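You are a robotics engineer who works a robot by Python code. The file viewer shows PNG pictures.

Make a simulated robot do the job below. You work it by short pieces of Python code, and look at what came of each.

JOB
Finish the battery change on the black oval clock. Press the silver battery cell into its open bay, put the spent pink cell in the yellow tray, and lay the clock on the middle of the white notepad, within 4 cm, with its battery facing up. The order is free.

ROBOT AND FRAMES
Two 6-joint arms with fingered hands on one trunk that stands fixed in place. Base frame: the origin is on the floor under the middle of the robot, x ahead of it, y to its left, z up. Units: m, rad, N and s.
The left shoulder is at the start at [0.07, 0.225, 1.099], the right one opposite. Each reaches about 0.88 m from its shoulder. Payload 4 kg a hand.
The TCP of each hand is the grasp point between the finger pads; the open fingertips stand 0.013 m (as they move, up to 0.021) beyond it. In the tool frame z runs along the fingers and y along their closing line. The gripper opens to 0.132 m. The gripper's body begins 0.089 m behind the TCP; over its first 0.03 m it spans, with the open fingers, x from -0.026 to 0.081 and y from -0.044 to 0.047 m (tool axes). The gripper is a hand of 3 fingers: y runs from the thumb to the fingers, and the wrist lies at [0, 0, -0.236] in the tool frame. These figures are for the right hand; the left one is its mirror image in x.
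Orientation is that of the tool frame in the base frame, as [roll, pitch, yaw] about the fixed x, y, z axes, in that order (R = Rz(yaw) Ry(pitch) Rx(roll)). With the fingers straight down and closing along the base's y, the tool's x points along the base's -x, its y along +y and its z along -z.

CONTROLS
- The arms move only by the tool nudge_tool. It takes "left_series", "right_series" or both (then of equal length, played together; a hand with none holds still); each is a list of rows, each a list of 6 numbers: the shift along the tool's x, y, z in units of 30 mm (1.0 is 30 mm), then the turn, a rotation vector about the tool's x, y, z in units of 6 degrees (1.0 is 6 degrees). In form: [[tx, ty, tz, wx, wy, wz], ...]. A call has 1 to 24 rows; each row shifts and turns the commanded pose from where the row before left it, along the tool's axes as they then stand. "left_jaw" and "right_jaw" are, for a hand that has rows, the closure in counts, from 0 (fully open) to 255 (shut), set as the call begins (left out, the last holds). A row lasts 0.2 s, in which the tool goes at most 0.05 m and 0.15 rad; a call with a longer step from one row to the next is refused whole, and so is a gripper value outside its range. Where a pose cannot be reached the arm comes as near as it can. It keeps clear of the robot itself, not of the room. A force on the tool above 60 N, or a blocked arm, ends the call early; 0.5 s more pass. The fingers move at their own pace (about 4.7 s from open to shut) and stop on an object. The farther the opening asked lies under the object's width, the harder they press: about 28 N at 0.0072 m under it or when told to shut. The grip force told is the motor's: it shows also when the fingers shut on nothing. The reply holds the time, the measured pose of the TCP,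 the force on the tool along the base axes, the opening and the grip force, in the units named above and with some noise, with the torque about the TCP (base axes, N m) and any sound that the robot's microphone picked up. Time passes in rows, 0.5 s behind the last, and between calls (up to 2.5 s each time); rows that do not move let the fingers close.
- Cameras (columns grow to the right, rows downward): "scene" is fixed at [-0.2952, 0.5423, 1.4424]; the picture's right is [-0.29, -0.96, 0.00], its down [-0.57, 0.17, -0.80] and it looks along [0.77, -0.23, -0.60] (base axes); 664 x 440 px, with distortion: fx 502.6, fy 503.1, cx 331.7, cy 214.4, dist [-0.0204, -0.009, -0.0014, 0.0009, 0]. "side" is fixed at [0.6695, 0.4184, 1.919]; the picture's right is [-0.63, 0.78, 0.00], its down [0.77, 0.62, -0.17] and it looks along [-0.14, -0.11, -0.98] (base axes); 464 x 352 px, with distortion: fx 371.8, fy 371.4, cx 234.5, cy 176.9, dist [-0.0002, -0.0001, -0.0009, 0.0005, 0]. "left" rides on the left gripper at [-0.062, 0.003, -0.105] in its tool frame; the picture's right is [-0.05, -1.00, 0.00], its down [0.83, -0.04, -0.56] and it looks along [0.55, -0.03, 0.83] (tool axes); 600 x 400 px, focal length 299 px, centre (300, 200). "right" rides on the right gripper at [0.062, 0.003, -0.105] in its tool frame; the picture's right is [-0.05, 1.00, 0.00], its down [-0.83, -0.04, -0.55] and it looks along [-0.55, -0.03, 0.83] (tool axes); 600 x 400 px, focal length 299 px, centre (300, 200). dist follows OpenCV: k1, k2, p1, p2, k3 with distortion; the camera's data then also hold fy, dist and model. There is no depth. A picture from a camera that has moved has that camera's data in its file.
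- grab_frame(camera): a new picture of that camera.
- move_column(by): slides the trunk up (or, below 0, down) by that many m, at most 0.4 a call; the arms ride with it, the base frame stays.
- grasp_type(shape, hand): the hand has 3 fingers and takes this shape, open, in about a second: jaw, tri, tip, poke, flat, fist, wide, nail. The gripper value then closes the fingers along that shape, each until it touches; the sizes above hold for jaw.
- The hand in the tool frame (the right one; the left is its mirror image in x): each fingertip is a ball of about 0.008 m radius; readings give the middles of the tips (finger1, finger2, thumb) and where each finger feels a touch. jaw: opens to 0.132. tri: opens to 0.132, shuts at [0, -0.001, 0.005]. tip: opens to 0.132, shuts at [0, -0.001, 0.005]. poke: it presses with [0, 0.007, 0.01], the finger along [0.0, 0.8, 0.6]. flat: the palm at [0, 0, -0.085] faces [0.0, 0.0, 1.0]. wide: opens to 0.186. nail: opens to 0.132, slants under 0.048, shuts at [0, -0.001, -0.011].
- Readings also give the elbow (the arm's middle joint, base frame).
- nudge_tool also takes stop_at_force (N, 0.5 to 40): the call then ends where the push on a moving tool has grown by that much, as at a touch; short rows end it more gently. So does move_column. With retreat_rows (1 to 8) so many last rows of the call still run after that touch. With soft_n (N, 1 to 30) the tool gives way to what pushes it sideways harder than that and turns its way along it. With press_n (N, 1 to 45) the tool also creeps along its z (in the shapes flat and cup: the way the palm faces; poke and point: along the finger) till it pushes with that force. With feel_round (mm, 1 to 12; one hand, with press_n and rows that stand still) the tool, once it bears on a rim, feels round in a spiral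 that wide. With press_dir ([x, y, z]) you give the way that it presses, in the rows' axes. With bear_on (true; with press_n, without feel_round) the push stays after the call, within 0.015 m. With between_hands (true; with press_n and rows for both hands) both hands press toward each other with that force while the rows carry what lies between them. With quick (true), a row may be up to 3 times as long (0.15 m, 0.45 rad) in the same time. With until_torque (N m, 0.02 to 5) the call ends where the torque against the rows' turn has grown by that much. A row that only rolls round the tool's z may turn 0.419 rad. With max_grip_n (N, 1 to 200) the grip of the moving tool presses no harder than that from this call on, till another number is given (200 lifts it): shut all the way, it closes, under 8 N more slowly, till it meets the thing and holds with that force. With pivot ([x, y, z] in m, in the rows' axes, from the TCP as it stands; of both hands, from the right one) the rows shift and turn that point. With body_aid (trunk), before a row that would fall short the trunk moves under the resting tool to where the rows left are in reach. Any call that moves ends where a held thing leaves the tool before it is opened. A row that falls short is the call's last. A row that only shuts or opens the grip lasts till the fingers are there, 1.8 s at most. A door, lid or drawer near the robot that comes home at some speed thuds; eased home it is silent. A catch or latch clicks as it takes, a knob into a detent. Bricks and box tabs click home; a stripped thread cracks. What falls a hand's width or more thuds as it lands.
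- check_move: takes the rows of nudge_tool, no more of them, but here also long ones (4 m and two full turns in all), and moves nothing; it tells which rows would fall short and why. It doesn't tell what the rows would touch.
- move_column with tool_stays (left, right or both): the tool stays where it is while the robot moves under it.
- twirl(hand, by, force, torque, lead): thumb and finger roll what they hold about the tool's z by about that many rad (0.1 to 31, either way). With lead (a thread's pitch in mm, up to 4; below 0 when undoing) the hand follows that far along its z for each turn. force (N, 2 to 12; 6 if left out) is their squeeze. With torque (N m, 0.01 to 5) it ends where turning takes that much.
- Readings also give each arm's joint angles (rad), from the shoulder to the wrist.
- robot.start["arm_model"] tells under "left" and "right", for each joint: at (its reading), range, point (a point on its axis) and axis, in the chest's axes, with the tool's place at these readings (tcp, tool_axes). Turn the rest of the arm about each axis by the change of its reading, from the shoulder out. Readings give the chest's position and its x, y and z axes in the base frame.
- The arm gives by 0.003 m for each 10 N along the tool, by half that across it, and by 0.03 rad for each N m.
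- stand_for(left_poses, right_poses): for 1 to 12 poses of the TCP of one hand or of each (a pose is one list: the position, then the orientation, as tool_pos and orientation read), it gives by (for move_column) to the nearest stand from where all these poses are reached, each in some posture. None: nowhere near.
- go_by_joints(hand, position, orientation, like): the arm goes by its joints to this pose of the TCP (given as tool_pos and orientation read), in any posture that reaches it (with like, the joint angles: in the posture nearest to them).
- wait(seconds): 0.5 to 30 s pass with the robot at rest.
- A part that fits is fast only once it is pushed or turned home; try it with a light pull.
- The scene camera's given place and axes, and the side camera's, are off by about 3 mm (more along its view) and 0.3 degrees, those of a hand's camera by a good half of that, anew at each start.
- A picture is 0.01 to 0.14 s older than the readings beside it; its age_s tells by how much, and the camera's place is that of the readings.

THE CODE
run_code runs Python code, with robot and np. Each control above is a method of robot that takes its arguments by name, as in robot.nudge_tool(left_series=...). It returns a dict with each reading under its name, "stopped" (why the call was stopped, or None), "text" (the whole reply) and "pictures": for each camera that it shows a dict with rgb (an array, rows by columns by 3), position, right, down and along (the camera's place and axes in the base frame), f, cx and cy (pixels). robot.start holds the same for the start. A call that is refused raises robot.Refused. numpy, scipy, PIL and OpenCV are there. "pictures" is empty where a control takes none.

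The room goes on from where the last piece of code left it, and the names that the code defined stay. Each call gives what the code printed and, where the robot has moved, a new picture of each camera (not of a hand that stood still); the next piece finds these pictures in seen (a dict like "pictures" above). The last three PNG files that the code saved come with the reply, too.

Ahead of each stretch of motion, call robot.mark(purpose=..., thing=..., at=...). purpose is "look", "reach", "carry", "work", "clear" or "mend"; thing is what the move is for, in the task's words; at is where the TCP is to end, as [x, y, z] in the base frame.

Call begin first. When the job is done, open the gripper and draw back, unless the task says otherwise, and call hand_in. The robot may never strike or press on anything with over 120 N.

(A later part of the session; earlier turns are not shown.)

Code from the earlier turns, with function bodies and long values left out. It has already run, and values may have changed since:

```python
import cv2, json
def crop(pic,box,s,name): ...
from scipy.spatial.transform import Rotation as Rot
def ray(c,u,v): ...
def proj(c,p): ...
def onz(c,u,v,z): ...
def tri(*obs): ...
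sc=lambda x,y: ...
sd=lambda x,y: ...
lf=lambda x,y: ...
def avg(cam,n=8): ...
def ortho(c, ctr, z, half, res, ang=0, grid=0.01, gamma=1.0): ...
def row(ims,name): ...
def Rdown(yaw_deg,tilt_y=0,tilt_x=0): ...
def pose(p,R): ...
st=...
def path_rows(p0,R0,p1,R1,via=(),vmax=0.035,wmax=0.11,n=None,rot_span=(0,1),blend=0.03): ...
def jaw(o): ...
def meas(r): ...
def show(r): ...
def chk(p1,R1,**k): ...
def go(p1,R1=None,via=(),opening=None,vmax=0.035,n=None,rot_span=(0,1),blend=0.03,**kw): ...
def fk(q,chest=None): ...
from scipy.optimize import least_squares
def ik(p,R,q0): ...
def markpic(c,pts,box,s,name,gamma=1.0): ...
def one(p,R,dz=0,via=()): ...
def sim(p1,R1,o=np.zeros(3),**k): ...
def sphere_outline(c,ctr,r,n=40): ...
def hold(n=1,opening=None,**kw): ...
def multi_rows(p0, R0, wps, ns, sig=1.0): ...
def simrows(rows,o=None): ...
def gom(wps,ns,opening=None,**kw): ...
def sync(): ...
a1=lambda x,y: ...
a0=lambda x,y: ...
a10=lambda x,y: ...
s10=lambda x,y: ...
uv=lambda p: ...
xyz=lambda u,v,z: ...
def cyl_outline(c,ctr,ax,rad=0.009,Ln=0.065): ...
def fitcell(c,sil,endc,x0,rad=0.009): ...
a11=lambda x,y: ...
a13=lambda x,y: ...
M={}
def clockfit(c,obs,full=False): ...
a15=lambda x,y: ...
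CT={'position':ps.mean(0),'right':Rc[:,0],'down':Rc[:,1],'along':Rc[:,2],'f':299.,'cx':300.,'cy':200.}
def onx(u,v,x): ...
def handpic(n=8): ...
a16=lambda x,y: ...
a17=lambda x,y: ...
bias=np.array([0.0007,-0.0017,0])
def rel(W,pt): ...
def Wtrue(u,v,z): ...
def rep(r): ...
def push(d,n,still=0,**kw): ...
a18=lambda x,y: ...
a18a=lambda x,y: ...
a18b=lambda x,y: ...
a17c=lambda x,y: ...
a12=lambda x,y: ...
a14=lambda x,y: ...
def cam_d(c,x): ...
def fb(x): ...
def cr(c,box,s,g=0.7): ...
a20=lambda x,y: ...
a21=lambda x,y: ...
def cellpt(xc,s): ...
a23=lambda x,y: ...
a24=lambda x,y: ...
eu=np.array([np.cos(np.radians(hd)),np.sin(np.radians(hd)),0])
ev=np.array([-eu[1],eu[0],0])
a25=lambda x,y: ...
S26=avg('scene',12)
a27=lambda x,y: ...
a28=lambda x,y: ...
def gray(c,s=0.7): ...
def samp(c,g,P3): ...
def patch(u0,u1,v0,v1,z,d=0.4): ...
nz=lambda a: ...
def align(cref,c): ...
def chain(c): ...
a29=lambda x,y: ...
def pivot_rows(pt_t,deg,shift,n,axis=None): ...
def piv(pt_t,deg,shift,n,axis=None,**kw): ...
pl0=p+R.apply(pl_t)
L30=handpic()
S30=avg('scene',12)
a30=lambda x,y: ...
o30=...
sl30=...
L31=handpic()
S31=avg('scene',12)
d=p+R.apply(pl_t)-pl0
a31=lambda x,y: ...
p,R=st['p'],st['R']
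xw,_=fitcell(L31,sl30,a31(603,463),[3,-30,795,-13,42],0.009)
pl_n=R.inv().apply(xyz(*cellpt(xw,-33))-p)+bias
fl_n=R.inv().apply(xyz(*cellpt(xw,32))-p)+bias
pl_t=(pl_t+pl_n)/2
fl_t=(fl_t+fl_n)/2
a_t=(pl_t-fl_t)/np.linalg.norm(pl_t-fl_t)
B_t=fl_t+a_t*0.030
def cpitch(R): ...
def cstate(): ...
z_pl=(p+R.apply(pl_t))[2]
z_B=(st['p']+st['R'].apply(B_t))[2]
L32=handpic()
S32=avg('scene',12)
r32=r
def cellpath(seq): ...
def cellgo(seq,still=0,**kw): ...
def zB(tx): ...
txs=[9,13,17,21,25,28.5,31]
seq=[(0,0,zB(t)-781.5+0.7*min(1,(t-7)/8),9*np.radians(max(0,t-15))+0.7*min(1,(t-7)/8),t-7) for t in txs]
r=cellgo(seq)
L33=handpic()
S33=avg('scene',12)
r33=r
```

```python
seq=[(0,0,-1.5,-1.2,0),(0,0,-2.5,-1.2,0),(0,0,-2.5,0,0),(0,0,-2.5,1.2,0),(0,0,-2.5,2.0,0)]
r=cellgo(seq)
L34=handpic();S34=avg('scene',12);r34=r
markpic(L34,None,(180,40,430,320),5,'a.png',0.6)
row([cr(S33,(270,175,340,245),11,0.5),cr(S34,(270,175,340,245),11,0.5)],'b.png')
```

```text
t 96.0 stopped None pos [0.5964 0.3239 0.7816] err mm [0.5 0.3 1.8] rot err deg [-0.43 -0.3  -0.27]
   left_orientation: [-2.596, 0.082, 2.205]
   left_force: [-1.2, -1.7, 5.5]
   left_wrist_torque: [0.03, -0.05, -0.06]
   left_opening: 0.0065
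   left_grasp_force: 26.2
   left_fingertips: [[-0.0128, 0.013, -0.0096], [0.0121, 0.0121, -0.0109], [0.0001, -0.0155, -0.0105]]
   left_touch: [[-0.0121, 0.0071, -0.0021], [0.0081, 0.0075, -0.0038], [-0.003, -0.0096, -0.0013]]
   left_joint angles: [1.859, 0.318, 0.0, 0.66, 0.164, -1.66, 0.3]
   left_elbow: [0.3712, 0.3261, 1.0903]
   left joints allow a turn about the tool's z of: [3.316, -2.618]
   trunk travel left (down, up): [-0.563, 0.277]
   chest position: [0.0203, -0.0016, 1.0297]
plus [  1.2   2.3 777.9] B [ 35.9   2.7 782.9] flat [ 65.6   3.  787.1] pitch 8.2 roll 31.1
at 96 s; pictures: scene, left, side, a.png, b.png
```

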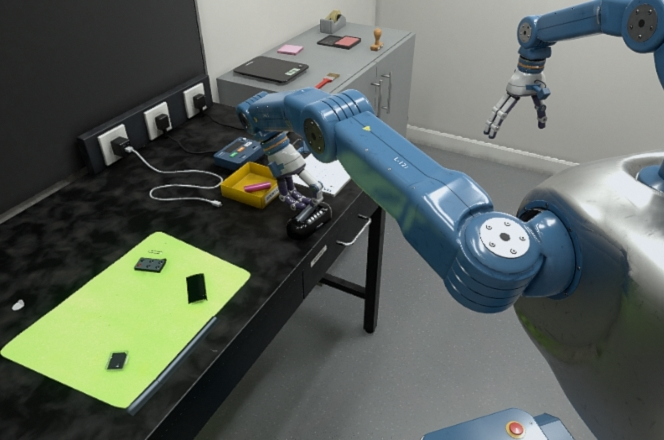

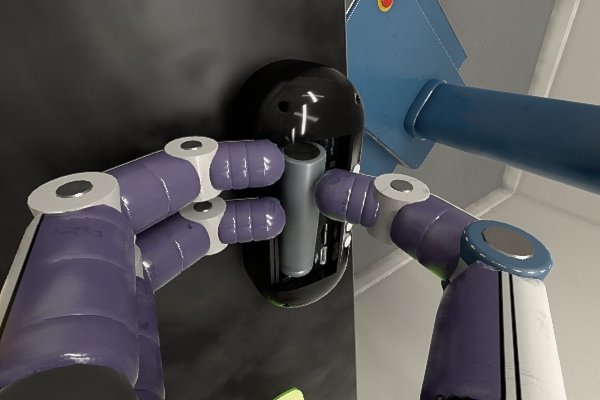

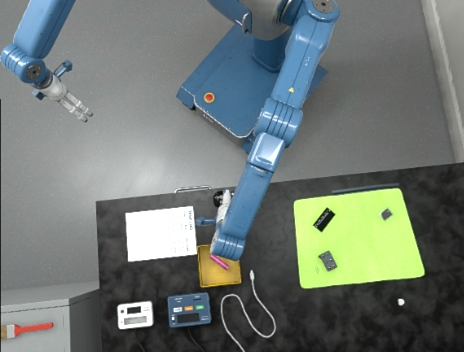

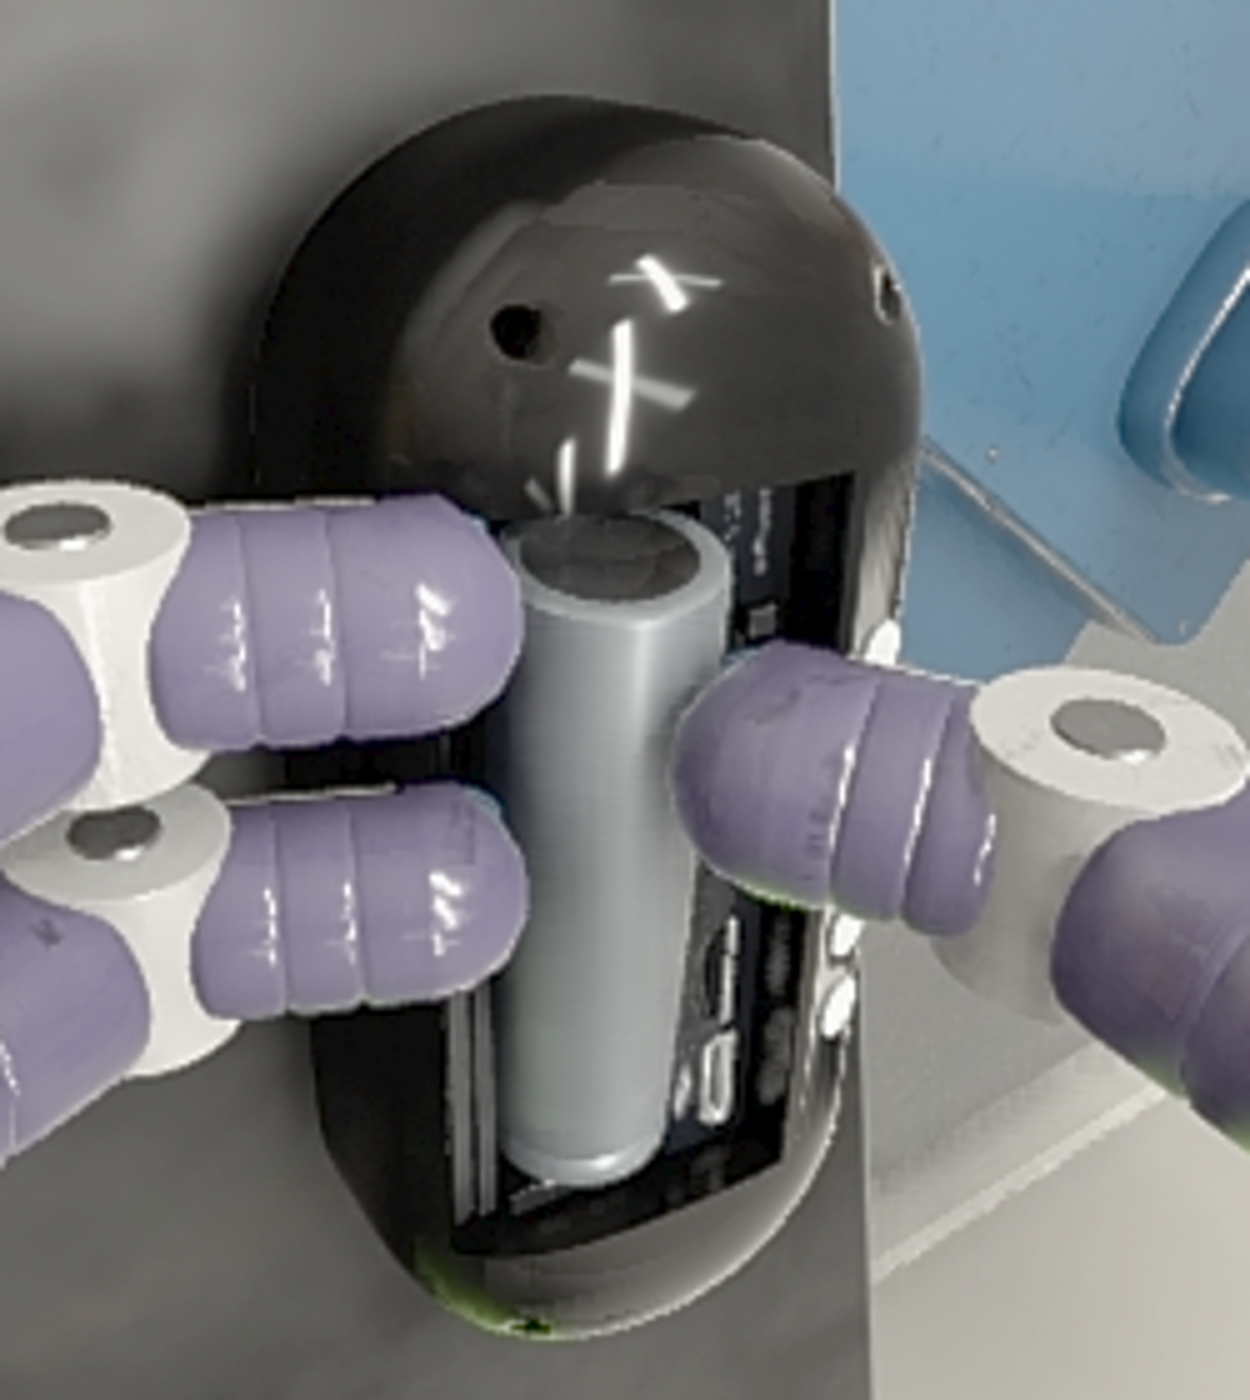

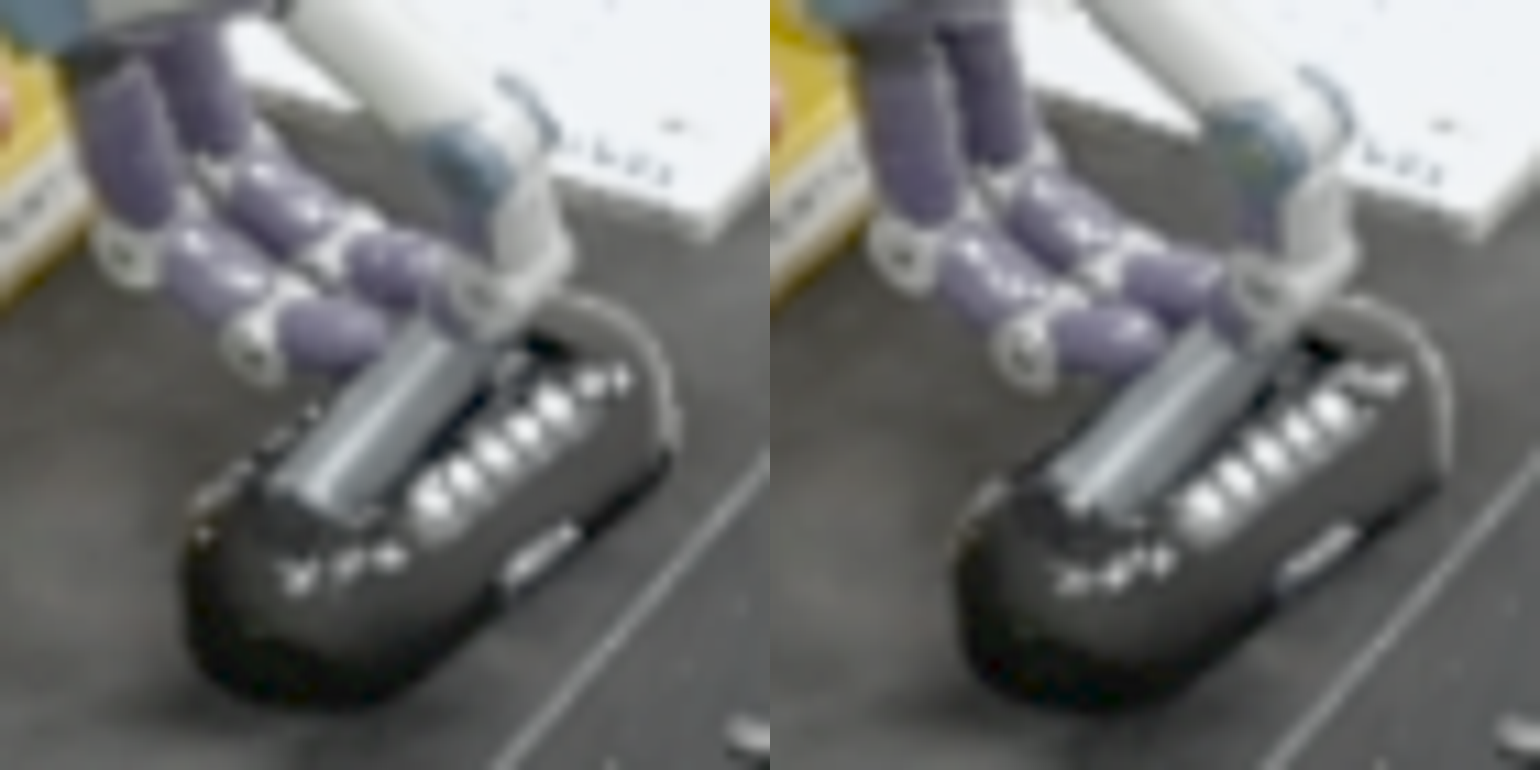

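```python
def A(c): return lambda x,y:(c,180+x/5-.5,40+y/5-.5)
def both(c,rr,o,sl,ec,th0=11):
    a=A(c);o={k:a(*v) for k,v in o.items()};sl=[a(*q) for q in sl]
    clockfit(c,o,True);Cc,Wc,xx=clockfit(c,o);xc,e_=fitcell(Cc,sl,a(*ec),[0,3,780,0,th0],0.009)
    p,R=meas(rr)
    print(xc,e_,'plus',cellpt(xc,-32).round(1),'flat',cellpt(xc,32).round(1),'tool',[(1000*(R.inv().apply(Wc(*cellpt(xc,s))-p)+bias)).round(1) for s in (-33,32)])
    return Cc,Wc,xc,xx
_=both(L32,r32,{'b4':(866,1018),'b5':(857,1104),'usb2':(732,1153),'scrL':(464,329),'scrR':(912,323),'corner':(783,1258),'ledgeEnd':(666,1219),'outL':(415,1224),'wallL':(491,1210),'wallR':(659,1198)},[(476,750),(479,1000),(484,1140),(506,1186),(568,1205),(630,1188),(660,1143),(680,950),(720,575)],(598,558))
_=both(L33,r33,{'b5':(839,1012),'usb2':(725,1095),'scrL':(450,322),'scrR':(815,277),'corner':(797,1178),'outL':(468,1253),'wallL':(521,1222),'wallR':(667,1163)},[(490,750),(497,1000),(503,1145),(525,1187),(578,1204),(638,1183),(667,1135),(692,950),(732,572),(610,503)],(610,557))
_=both(L34,r34,{'b5':(836,1008),'usb2':(718,1078),'scrL':(519,332),'scrR':(886,294),'corner':(781,1160),'outL':(456,1222),'wallL':(512,1196)},[(496,750),(497,1000),(499,1125),(520,1168),(576,1188),(634,1168),(665,1120),(687,950),(733,572),(690,520)],(610,554))
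```

```text
clock du,dv,yaw,dz,roll,pitch [  5.04 -30.   -13.25  -0.12  -0.4   -0.14] res 0.85
clock du,dv,yaw,dz,roll,pitch [  4.97 -29.94 -13.3   -0.25] res 1.02
[  2.65   3.14 780.67   0.3   12.57  64.76] 0.54 plus [-28.6   3.  773.8] flat [ 33.9   3.3 787.5] tool [array([50.6, -1.5,  1.4]), array([-14.2,  -1. ,  -3.8])]
clock du,dv,yaw,dz,roll,pitch [  3.83 -34.65 -15.49  -1.58  -1.31  -0.03] res 4.0
clock du,dv,yaw,dz,roll,pitch [  3.87 -34.45 -15.62  -1.65] res 3.75
[  0.92   3.64 781.78   3.2   15.61  65.66] 1.16 plus [-29.9   1.9 773.4] flat [ 31.7   5.4 790.2] tool [array([52. , -2.8,  3.7]), array([-12.8,  -2.1,  -1.5])]
clock du,dv,yaw,dz,roll,pitch [  2.5  -35.51 -16.73  -1.74  -1.66   0.52] res 3.3
clock du,dv,yaw,dz,roll,pitch [  2.89 -35.03 -16.64  -1.43] res 3.14
[  0.42   3.59 778.46   3.46   8.36  65.43] 0.79 plus [-31.2   1.7 773.8] flat [ 32.    5.5 783.1] tool [array([53. , -2.6,  6.5]), array([-11.8,  -2.3,   1.5])]
at 96 s; pictures: none, as the robot has not moved
```

```python
c=handpic(); cs=avg('scene'); cd=avg('side')
cr(c,(0,0,600,400),2).save('a.png')
print(proj(cs,[[0.58,0.33,0.78]]),proj(cd,[[0.58,0.33,0.78]]))
cr(cs,(0,0,664,440),2).save('b.png')
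cr(c,(180,40,420,280),5).save('c.png')
```

```text
[[309.3385 212.8751]] [[230.4139 201.4629]]
at 96 s; pictures: a.png, b.png, c.png
```

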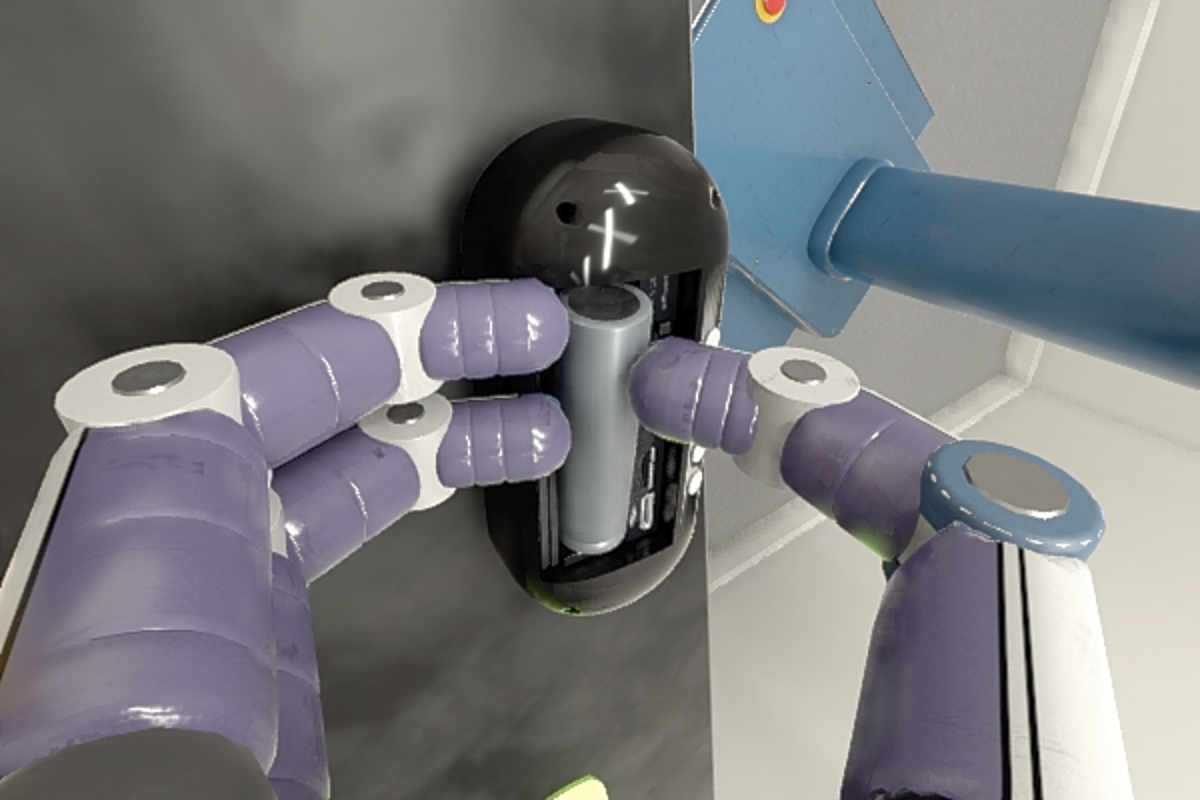

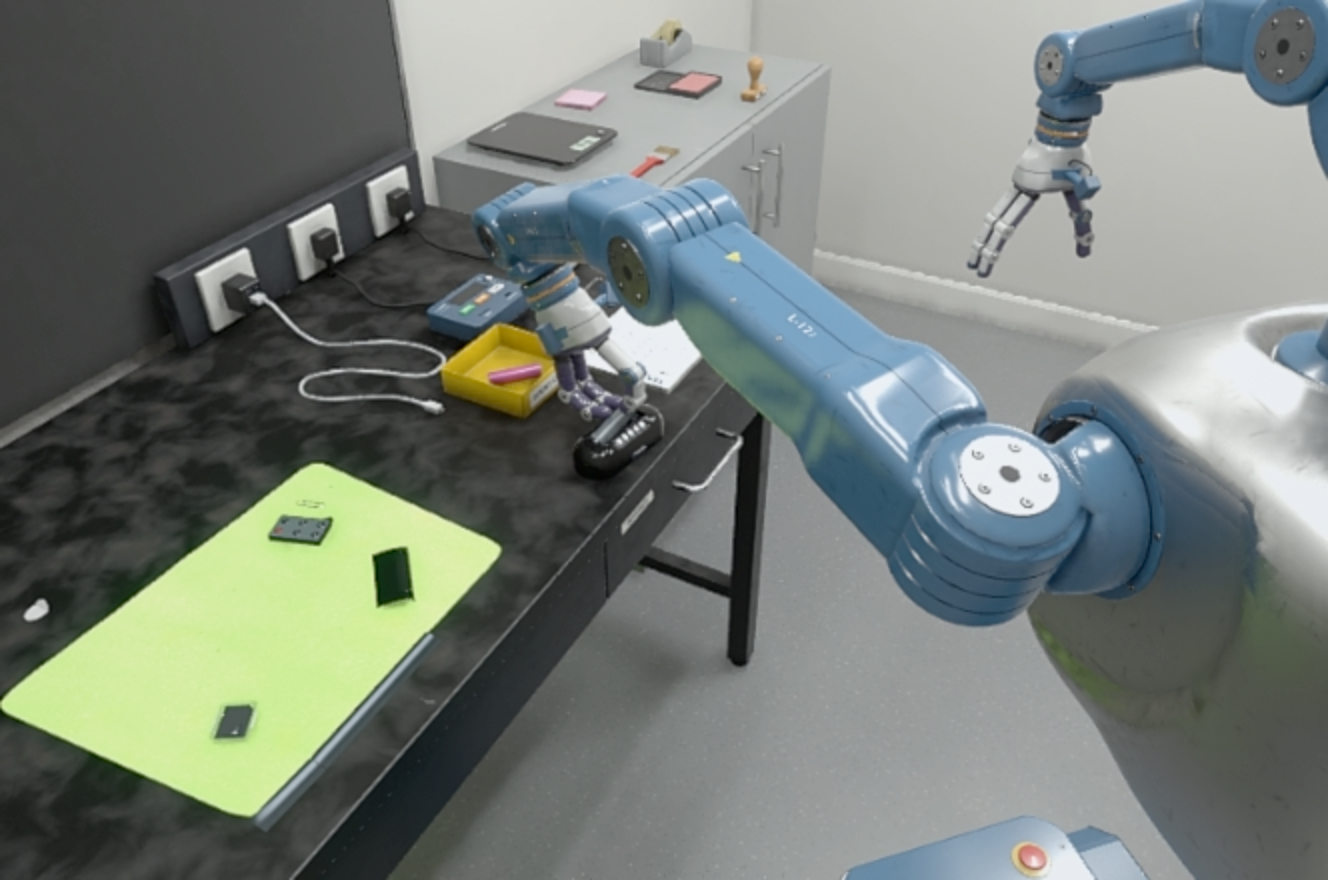

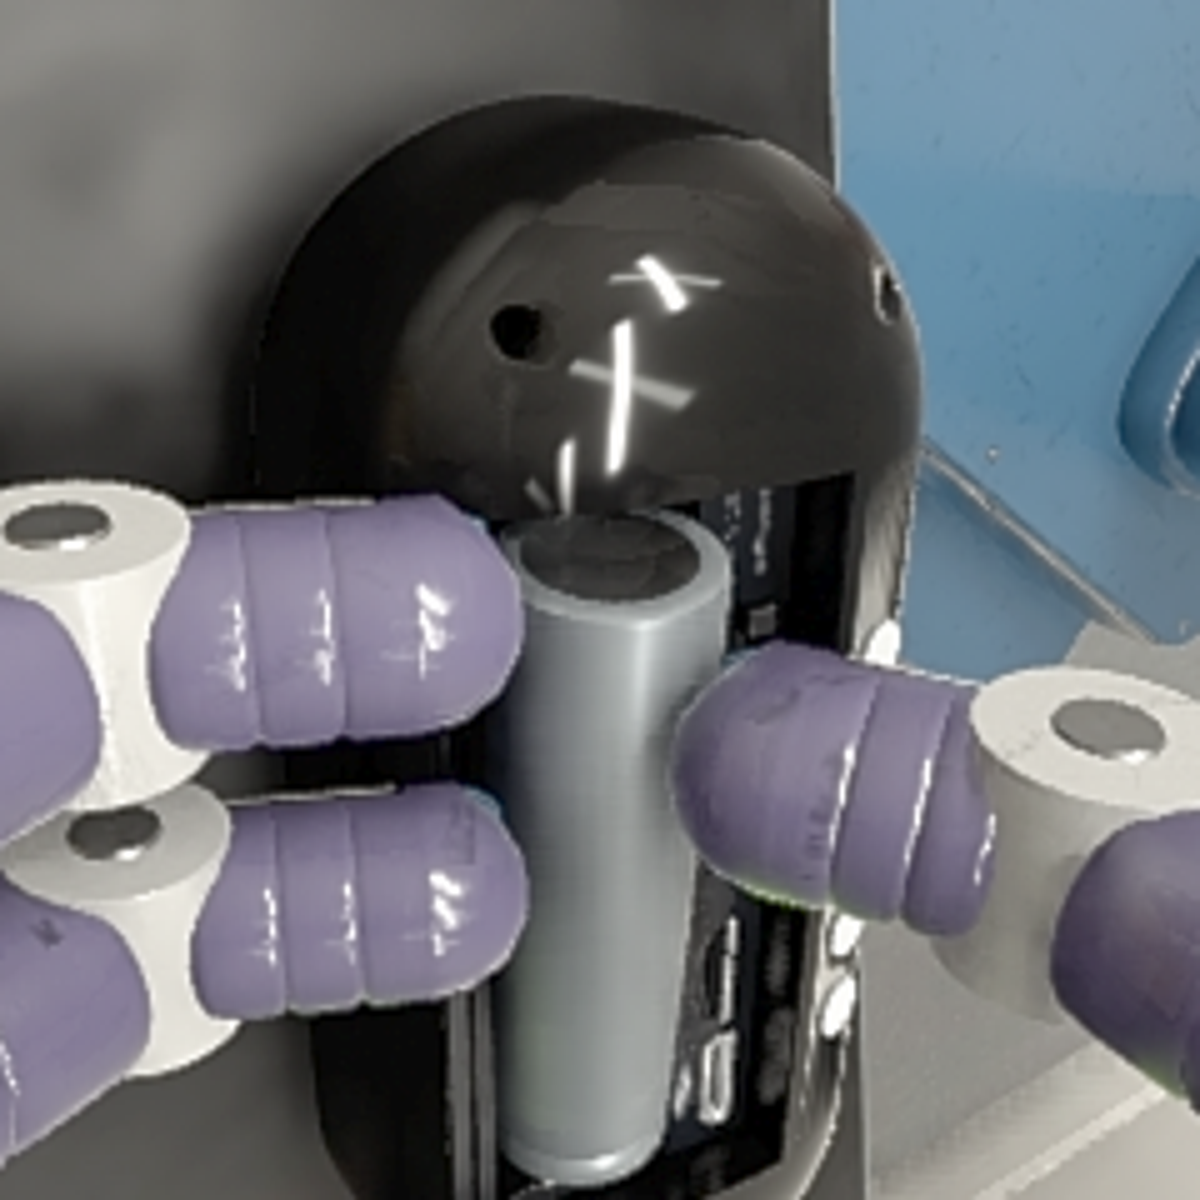

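```python
print(st['last']['text'])
print(pl_t,fl_t,B_t,pl0,bias,eu,ev,CT)
c=handpic(16)
cr(c,(255,130,355,230),12,0.6).save('a.png')
cr(c,(255,215,355,315),12,0.5).save('b.png')
cr(avg('scene',24),(275,185,345,245),16,0.6).save('c.png')
```

```text
t: 96.0
left_tool_pos: [0.5964, 0.3239, 0.7816]
left_orientation: [-2.596, 0.082, 2.205]
left_force: [-1.2, -1.7, 5.5]
left_wrist_torque: [0.03, -0.05, -0.06]
left_opening: 0.0065
left_grasp_force: 26.2
left_shape: nail
left_fingertips: [[-0.0128, 0.013, -0.0096], [0.0121, 0.0121, -0.0109], [0.0001, -0.0155, -0.0105]]
left_touch: [[-0.0121, 0.0071, -0.0021], [0.0081, 0.0075, -0.0038], [-0.003, -0.0096, -0.0013]]
left_joint angles: [1.859, 0.318, 0.0, 0.66, 0.164, -1.66, 0.3]
left_elbow: [0.3712, 0.3261, 1.0903]
right_tool_pos: [0.6593, -0.2258, 0.8696]
right_orientation: [3.141, -0.004, 3.14]
right_force: [0.1, -0.4, 0.0]
right_wrist_torque: [0.01, 0.0, -0.01]
right_opening: 0.1318
right_grasp_force: 0.1
right_shape: jaw
right_fingertips: [[0.0121, 0.0746, 0.0048], [-0.0125, 0.0744, 0.0053], [-0.0003, -0.0748, 0.004]]
right_joint angles: [2.276, 0.0, 0.0, 1.11, 0.0, -1.15, -1.571]
right_elbow: [0.3365, -0.2234, 1.214]
left joints allow a turn about the tool's z of: [3.316, -2.618]
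trunk travel left (down, up): [-0.563, 0.277]
chest position: [0.0203, -0.0016, 1.0297]
chest axes: [[0.9998, 0.0, -0.0187], [0.0, 1.0, 0.0006], [0.0187, -0.0006, 0.9998]]
[ 0.0506 -0.0023  0.0009] [-0.0142 -0.0015 -0.0042] [ 0.0157 -0.0018 -0.0019] [0.562  0.3627 0.7765] [ 0.0007 -0.0017  0.    ] [ 0.624  -0.7814  0.    ] [0.7814 0.624  0.    ] {'position': array([-0.0611,  0.0027, -0.1047]), 'right': array([-0.0515, -0.9987,  0.0001]), 'down': array([ 0.8306, -0.0429, -0.5552]), 'along': array([ 0.5545, -0.0285,  0.8317]), 'f': 299.0, 'cx': 300.0, 'cy': 200.0}
at 96 s; pictures: a.png, b.png, c.png
```

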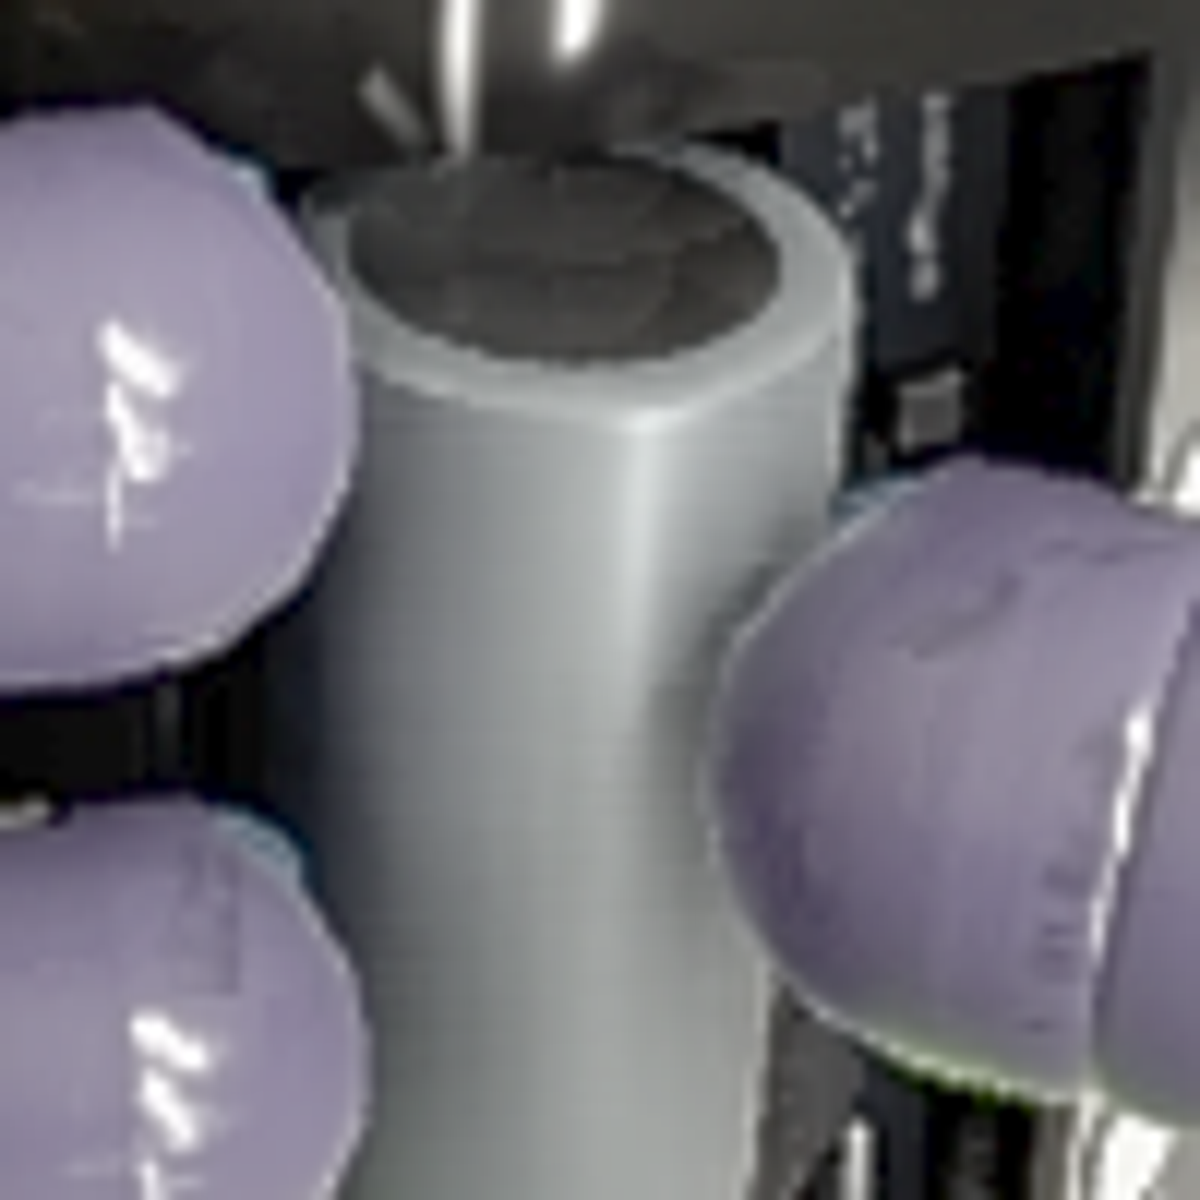

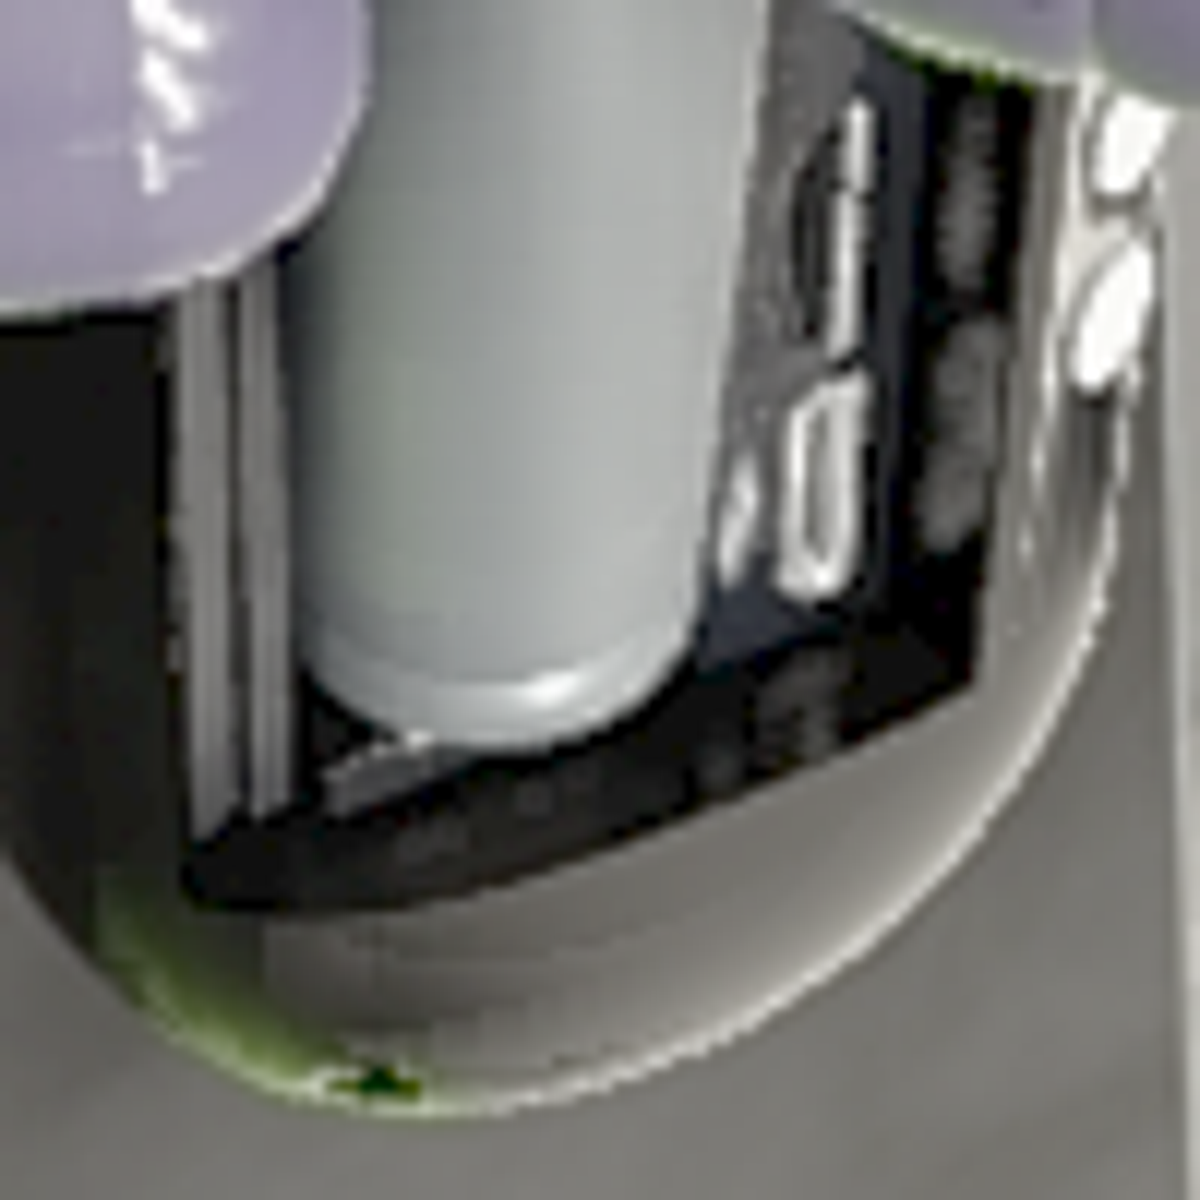

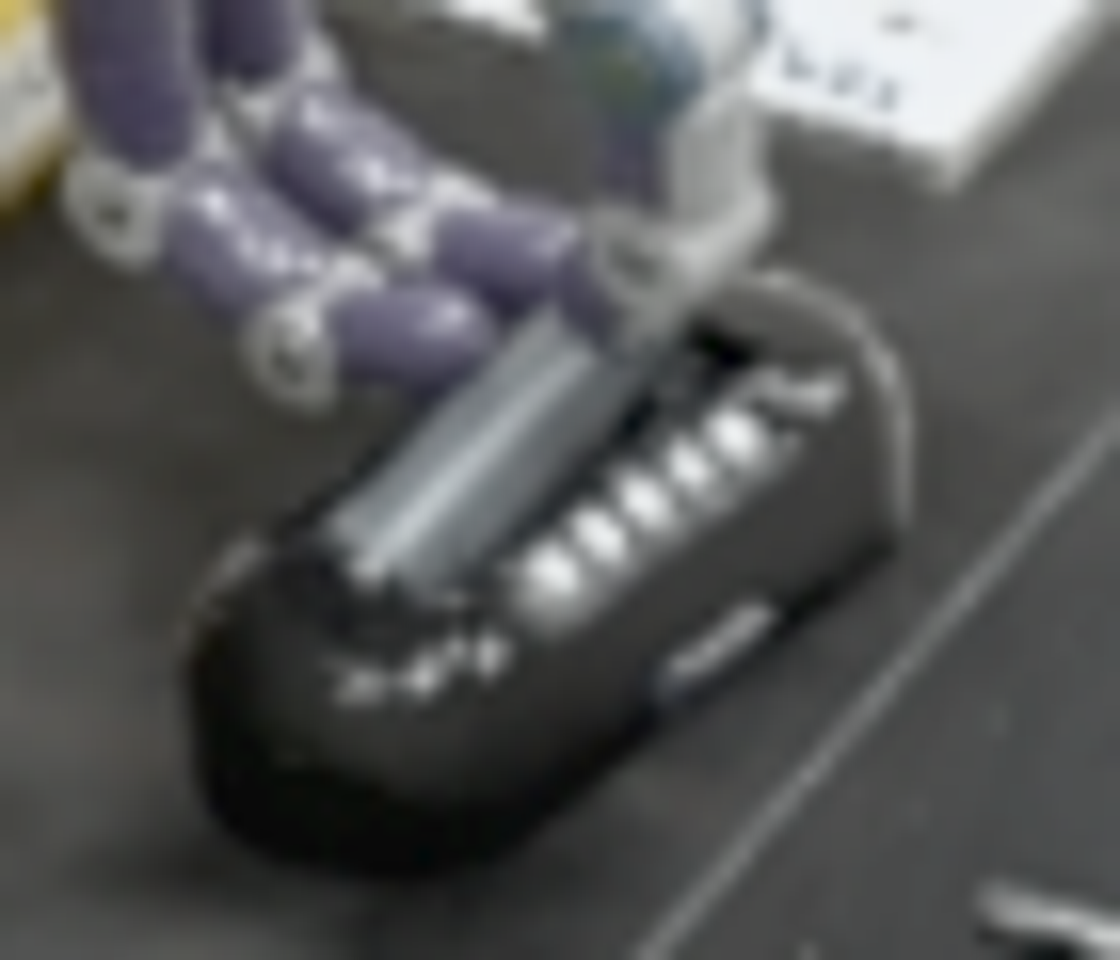

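```python
pa=lambda x,y:(255+x/12-.5,130+y/12-.5)
pb=lambda x,y:(255+x/12-.5,215+y/12-.5)
def cellpts_t(x,rad=0.009,L=0.0645,fil=0.001):
    F=x[:3]/1000;ax=np.array([1,np.radians(x[3]),np.radians(x[4])]);ax/=np.linalg.norm(ax)
    a=np.cross(ax,[0,0,1]);a/=np.linalg.norm(a);b=np.cross(ax,a);t=np.linspace(0,2*np.pi,72,endpoint=False);ring=np.outer(np.cos(t),a)+np.outer(np.sin(t),b)
    P=[]
    for ang in (0,45,90):
        s=fil*(1-np.cos(np.radians(ang)));r_=rad-fil*(1-np.sin(np.radians(ang)))
        P+=[F+ax*s+r_*ring,F+ax*(L-s)+r_*ring]
    return np.vstack(P),F,ax
def fit_t(sil,ec,x0=(-14,0,-4,0,7),rad=0.009,L=0.0645):
    def f(x):
        P,F,ax=cellpts_t(x,rad,L);h=cv2.convexHull(proj(CT,P).astype(np.float32))
        return np.r_[[cv2.pointPolygonTest(h,(float(u),float(v)),True) for u,v in sil],proj(CT,F)[0]-ec]
    jac=lambda x:np.stack([(f(x+d*0.05)-f(x-d*0.05))/0.1 for d in np.eye(5)],1)
    s=least_squares(f,np.array(x0,float),jac);J=jac(s.x)
    return s.x,np.abs(s.fun).max(),0.4*np.sqrt(np.diag(np.linalg.inv(J.T@J)))
sil=[pa(857,300),pa(845,430),pa(835,500),pa(772,980),pa(750,1170),pb(730,300),pb(700,600),pb(500,755),pb(640,705),pb(370,725),pa(760,165),pa(680,140),pa(300,205),pb(305,660)]
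for rad in (0.009,0.0092):
  for L in (0.064,0.065):
    x,e,sd=fit_t(sil,np.array(pa(565,256)),rad=rad,L=L);print(rad,L,x.round(2),round(e,2),sd.round(2))
p,R=meas(st['last'])
P,F,ax=cellpts_t(x);print('flat',p+R.apply(F+bias),'plus',p+R.apply(F+bias+ax*0.0645))
obs={'corner':(c,*pb(975,685)),'ledgeEnd':(c,*pb(700,678)),'outL':(c,*pb(195,845)),'plL':(c,*pb(335,805)),'farL':(c,*pb(378,1083)),'b5':(c,*pb(1110,315)),'b4':(c,*pb(1128,130)),'usb2':(c,*pb(818,490)),'sw':(c,*pa(928,408)),'scrL':A(c)(517,332),'scrR':A(c)(888,297)}
clockfit(c,obs,True);Cc,Wc,xx=clockfit(c,obs)
for k in obs: print(k,(proj(c,Wc(*M[k]))[0]-obs[k][1:]).round(1))
print(rel(Wc,p+R.apply(F)),rel(Wc,p+R.apply(F+ax*0.0645)))
```

```text
0.009 0.064 [-15.75  -0.23  -4.15  -0.07   5.49] 0.52 [0.38 0.11 1.02 0.14 0.66]
0.009 0.065 [-15.64  -0.25  -3.99  -0.13   6.1 ] 0.45 [0.38 0.11 1.02 0.14 0.65]
0.0092 0.064 [-14.87  -0.28  -2.11   0.02   4.57] 0.69 [0.39 0.11 1.05 0.14 0.69]
0.0092 0.065 [-14.75  -0.3   -1.93  -0.04   5.21] 0.57 [0.39 0.11 1.05 0.14 0.67]
flat [0.604  0.3124 0.7854] plus [0.5638 0.3618 0.7752]
clock du,dv,yaw,dz,roll,pitch [  3.68 -34.44 -16.61  -0.27  -0.94  -0.24] res 6.29
clock du,dv,yaw,dz,roll,pitch [  3.48 -34.43 -16.88  -0.56] res 6.49
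corner [0.2 0.5]
ledgeEnd [-1.2 -0.3]
outL [-4.1  1.1]
plL [ 6.5 -4.1]
farL [0.1 1.8]
b5 [-0.6  0.2]
b4 [ 0.3 -0.5]
usb2 [-0.   0.6]
sw [-1.9  2.5]
scrL [ 1.3 -0.2]
scrR [-0.7 -1.4]
[ 33.6   7.  785.2] [-29.9   2.6 775. ]
at 96 s; pictures: none, as the robot has not moved
```

```python
xt=np.array([-15.2,-0.27,-3.0,-0.08,5.6])
def setcell(xt):
    global F_t,ax_t,P_t
    _,F,ax=cellpts_t(np.array(xt,float));F_t=F+bias;ax_t=ax;P_t=F_t+ax*0.0645
setcell(xt)
def sethd(h):
    global hd2,u2,v2
    hd2=h;u2=np.array([np.cos(np.radians(h)),np.sin(np.radians(h)),0]);v2=np.array([-u2[1],u2[0],0])
d=Wc(1000,0,0)-Wc(0,0,0);sethd(np.degrees(np.arctan2(d[1],d[0])));print(hd2)
def w3(d): return (u2*d[0]+v2*d[1]+np.array([0,0,d[2]]))/1000
def cpath(seq):
    # seq: (dFlat[u,v,z], dPlus[u,v,z], droll) from the present pose
    sync();p,R=st['p'],st['R'];F0=p+R.apply(F_t);P0=p+R.apply(P_t);a0=R.apply(ax_t);ps=[p];Rs=[R]
    for dF,dP,dr in seq:
        F1=F0+w3(dF);a1=P0+w3(dP)-F1;a1/=np.linalg.norm(a1);k=np.cross(a0,a1);n=np.linalg.norm(k)
        Q=Rot.from_rotvec(k/n*np.arcsin(n) if n>1e-9 else np.zeros(3))*R*Rot.from_rotvec(ax_t*np.radians(dr))
        Rs.append(Q);ps.append(F1-Q.apply(F_t))
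    return [[float(x) for x in np.r_[Rs[i].inv().apply(ps[i+1]-ps[i])/0.03,(Rs[i].inv()*Rs[i+1]).as_rotvec()/np.radians(6)]] for i in range(len(seq))],ps[-1],Rs[-1]
def cst(p=None,R=None):
    if p is None: p,R=meas(st['last'])
    print('flat',rel(Wc,p+R.apply(F_t-bias)),'plus',rel(Wc,p+R.apply(P_t-bias)),'pitch',round(float(np.degrees(np.arcsin(-R.apply(ax_t)[2]))),1),'roll',round(float(np.degrees(np.arcsin(-R.apply([0,1,0])[2]))),1))
def cgo(seq,still=0,**kw):
    rows,p1,R1=cpath(seq);t=robot.check_move(left_series=rows)['text'];assert 'every row' in t,t
    r=robot.nudge_tool(left_series=rows+[[0.]*6]*still,**kw);st['p'],st['R'],st['last']=p1,R1,r;show(r);sync();cst();return r
def ramp(dF,dP,dr,n):
    w=np.minimum(1,np.minimum(np.arange(n)+.7,np.arange(n)[::-1]+.7)/2.0);u=np.cumsum(w)/w.sum()
    return [(np.array(dF)*x,np.array(dP)*x,dr*x) for x in u]
cst()
seq=ramp([0,-2.2,0.3],[0,0,3.3],-16,8)
rows,p1,R1=cpath(seq);cst(p1,R1)
robot.mark(purpose='mend',thing='silver battery cell',at=[float(x) for x in p1])
r=cgo(seq,still=2)
c=handpic();cr(c,(180,70,420,310),5,0.6).save('a.png');cr(avg('scene',16),(275,185,345,245),14,0.6).save('b.png')
```

```text
-54.8797175088122
flat [ 34.    7.6 786.1] plus [-29.5   2.9 775.5] pitch 9.4 roll 31.1
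flat [ 33.9   5.6 786.8] plus [-30.1   3.1 779.2] pitch 6.8 roll 15.2
t 98.0 stopped None pos [0.5944 0.3223 0.7832] err mm [-1.  -1.2  0.3] rot err deg [0.14 0.08 0.02]
   left_orientation: [-2.876, 0.022, 2.196]
   left_force: [-0.7, 0.7, 5.3]
   left_mean force: [-0.41, 0.77, 5.18]
   left_wrist_torque: [-0.05, -0.04, -0.03]
   left_opening: 0.0067
   left_grasp_force: 25.8
   left_fingertips: [[-0.012, 0.0138, -0.0079], [0.0128, 0.0135, -0.0089], [0.0, -0.0142, -0.0121]]
   left_touch: [[-0.0131, 0.0083, -0.0018], [0.0074, 0.0083, -0.0014], [-0.0044, -0.0077, -0.0044]]
   left_joint angles: [2.152, 0.291, 0.0, 1.157, -0.038, -1.196, 0.412]
   left_elbow: [0.3437, 0.3182, 1.1745]
   left joints allow a turn about the tool's z of: [3.316, -2.618]
   trunk travel left (down, up): [-0.563, 0.277]
   chest position: [0.0192, -0.0004, 1.0275]
flat [ 34.3   4.1 787.1] plus [-29.7   1.6 779.6] pitch 6.6 roll 15.2
at 98 s; pictures: scene, left, side, a.png, b.png
```

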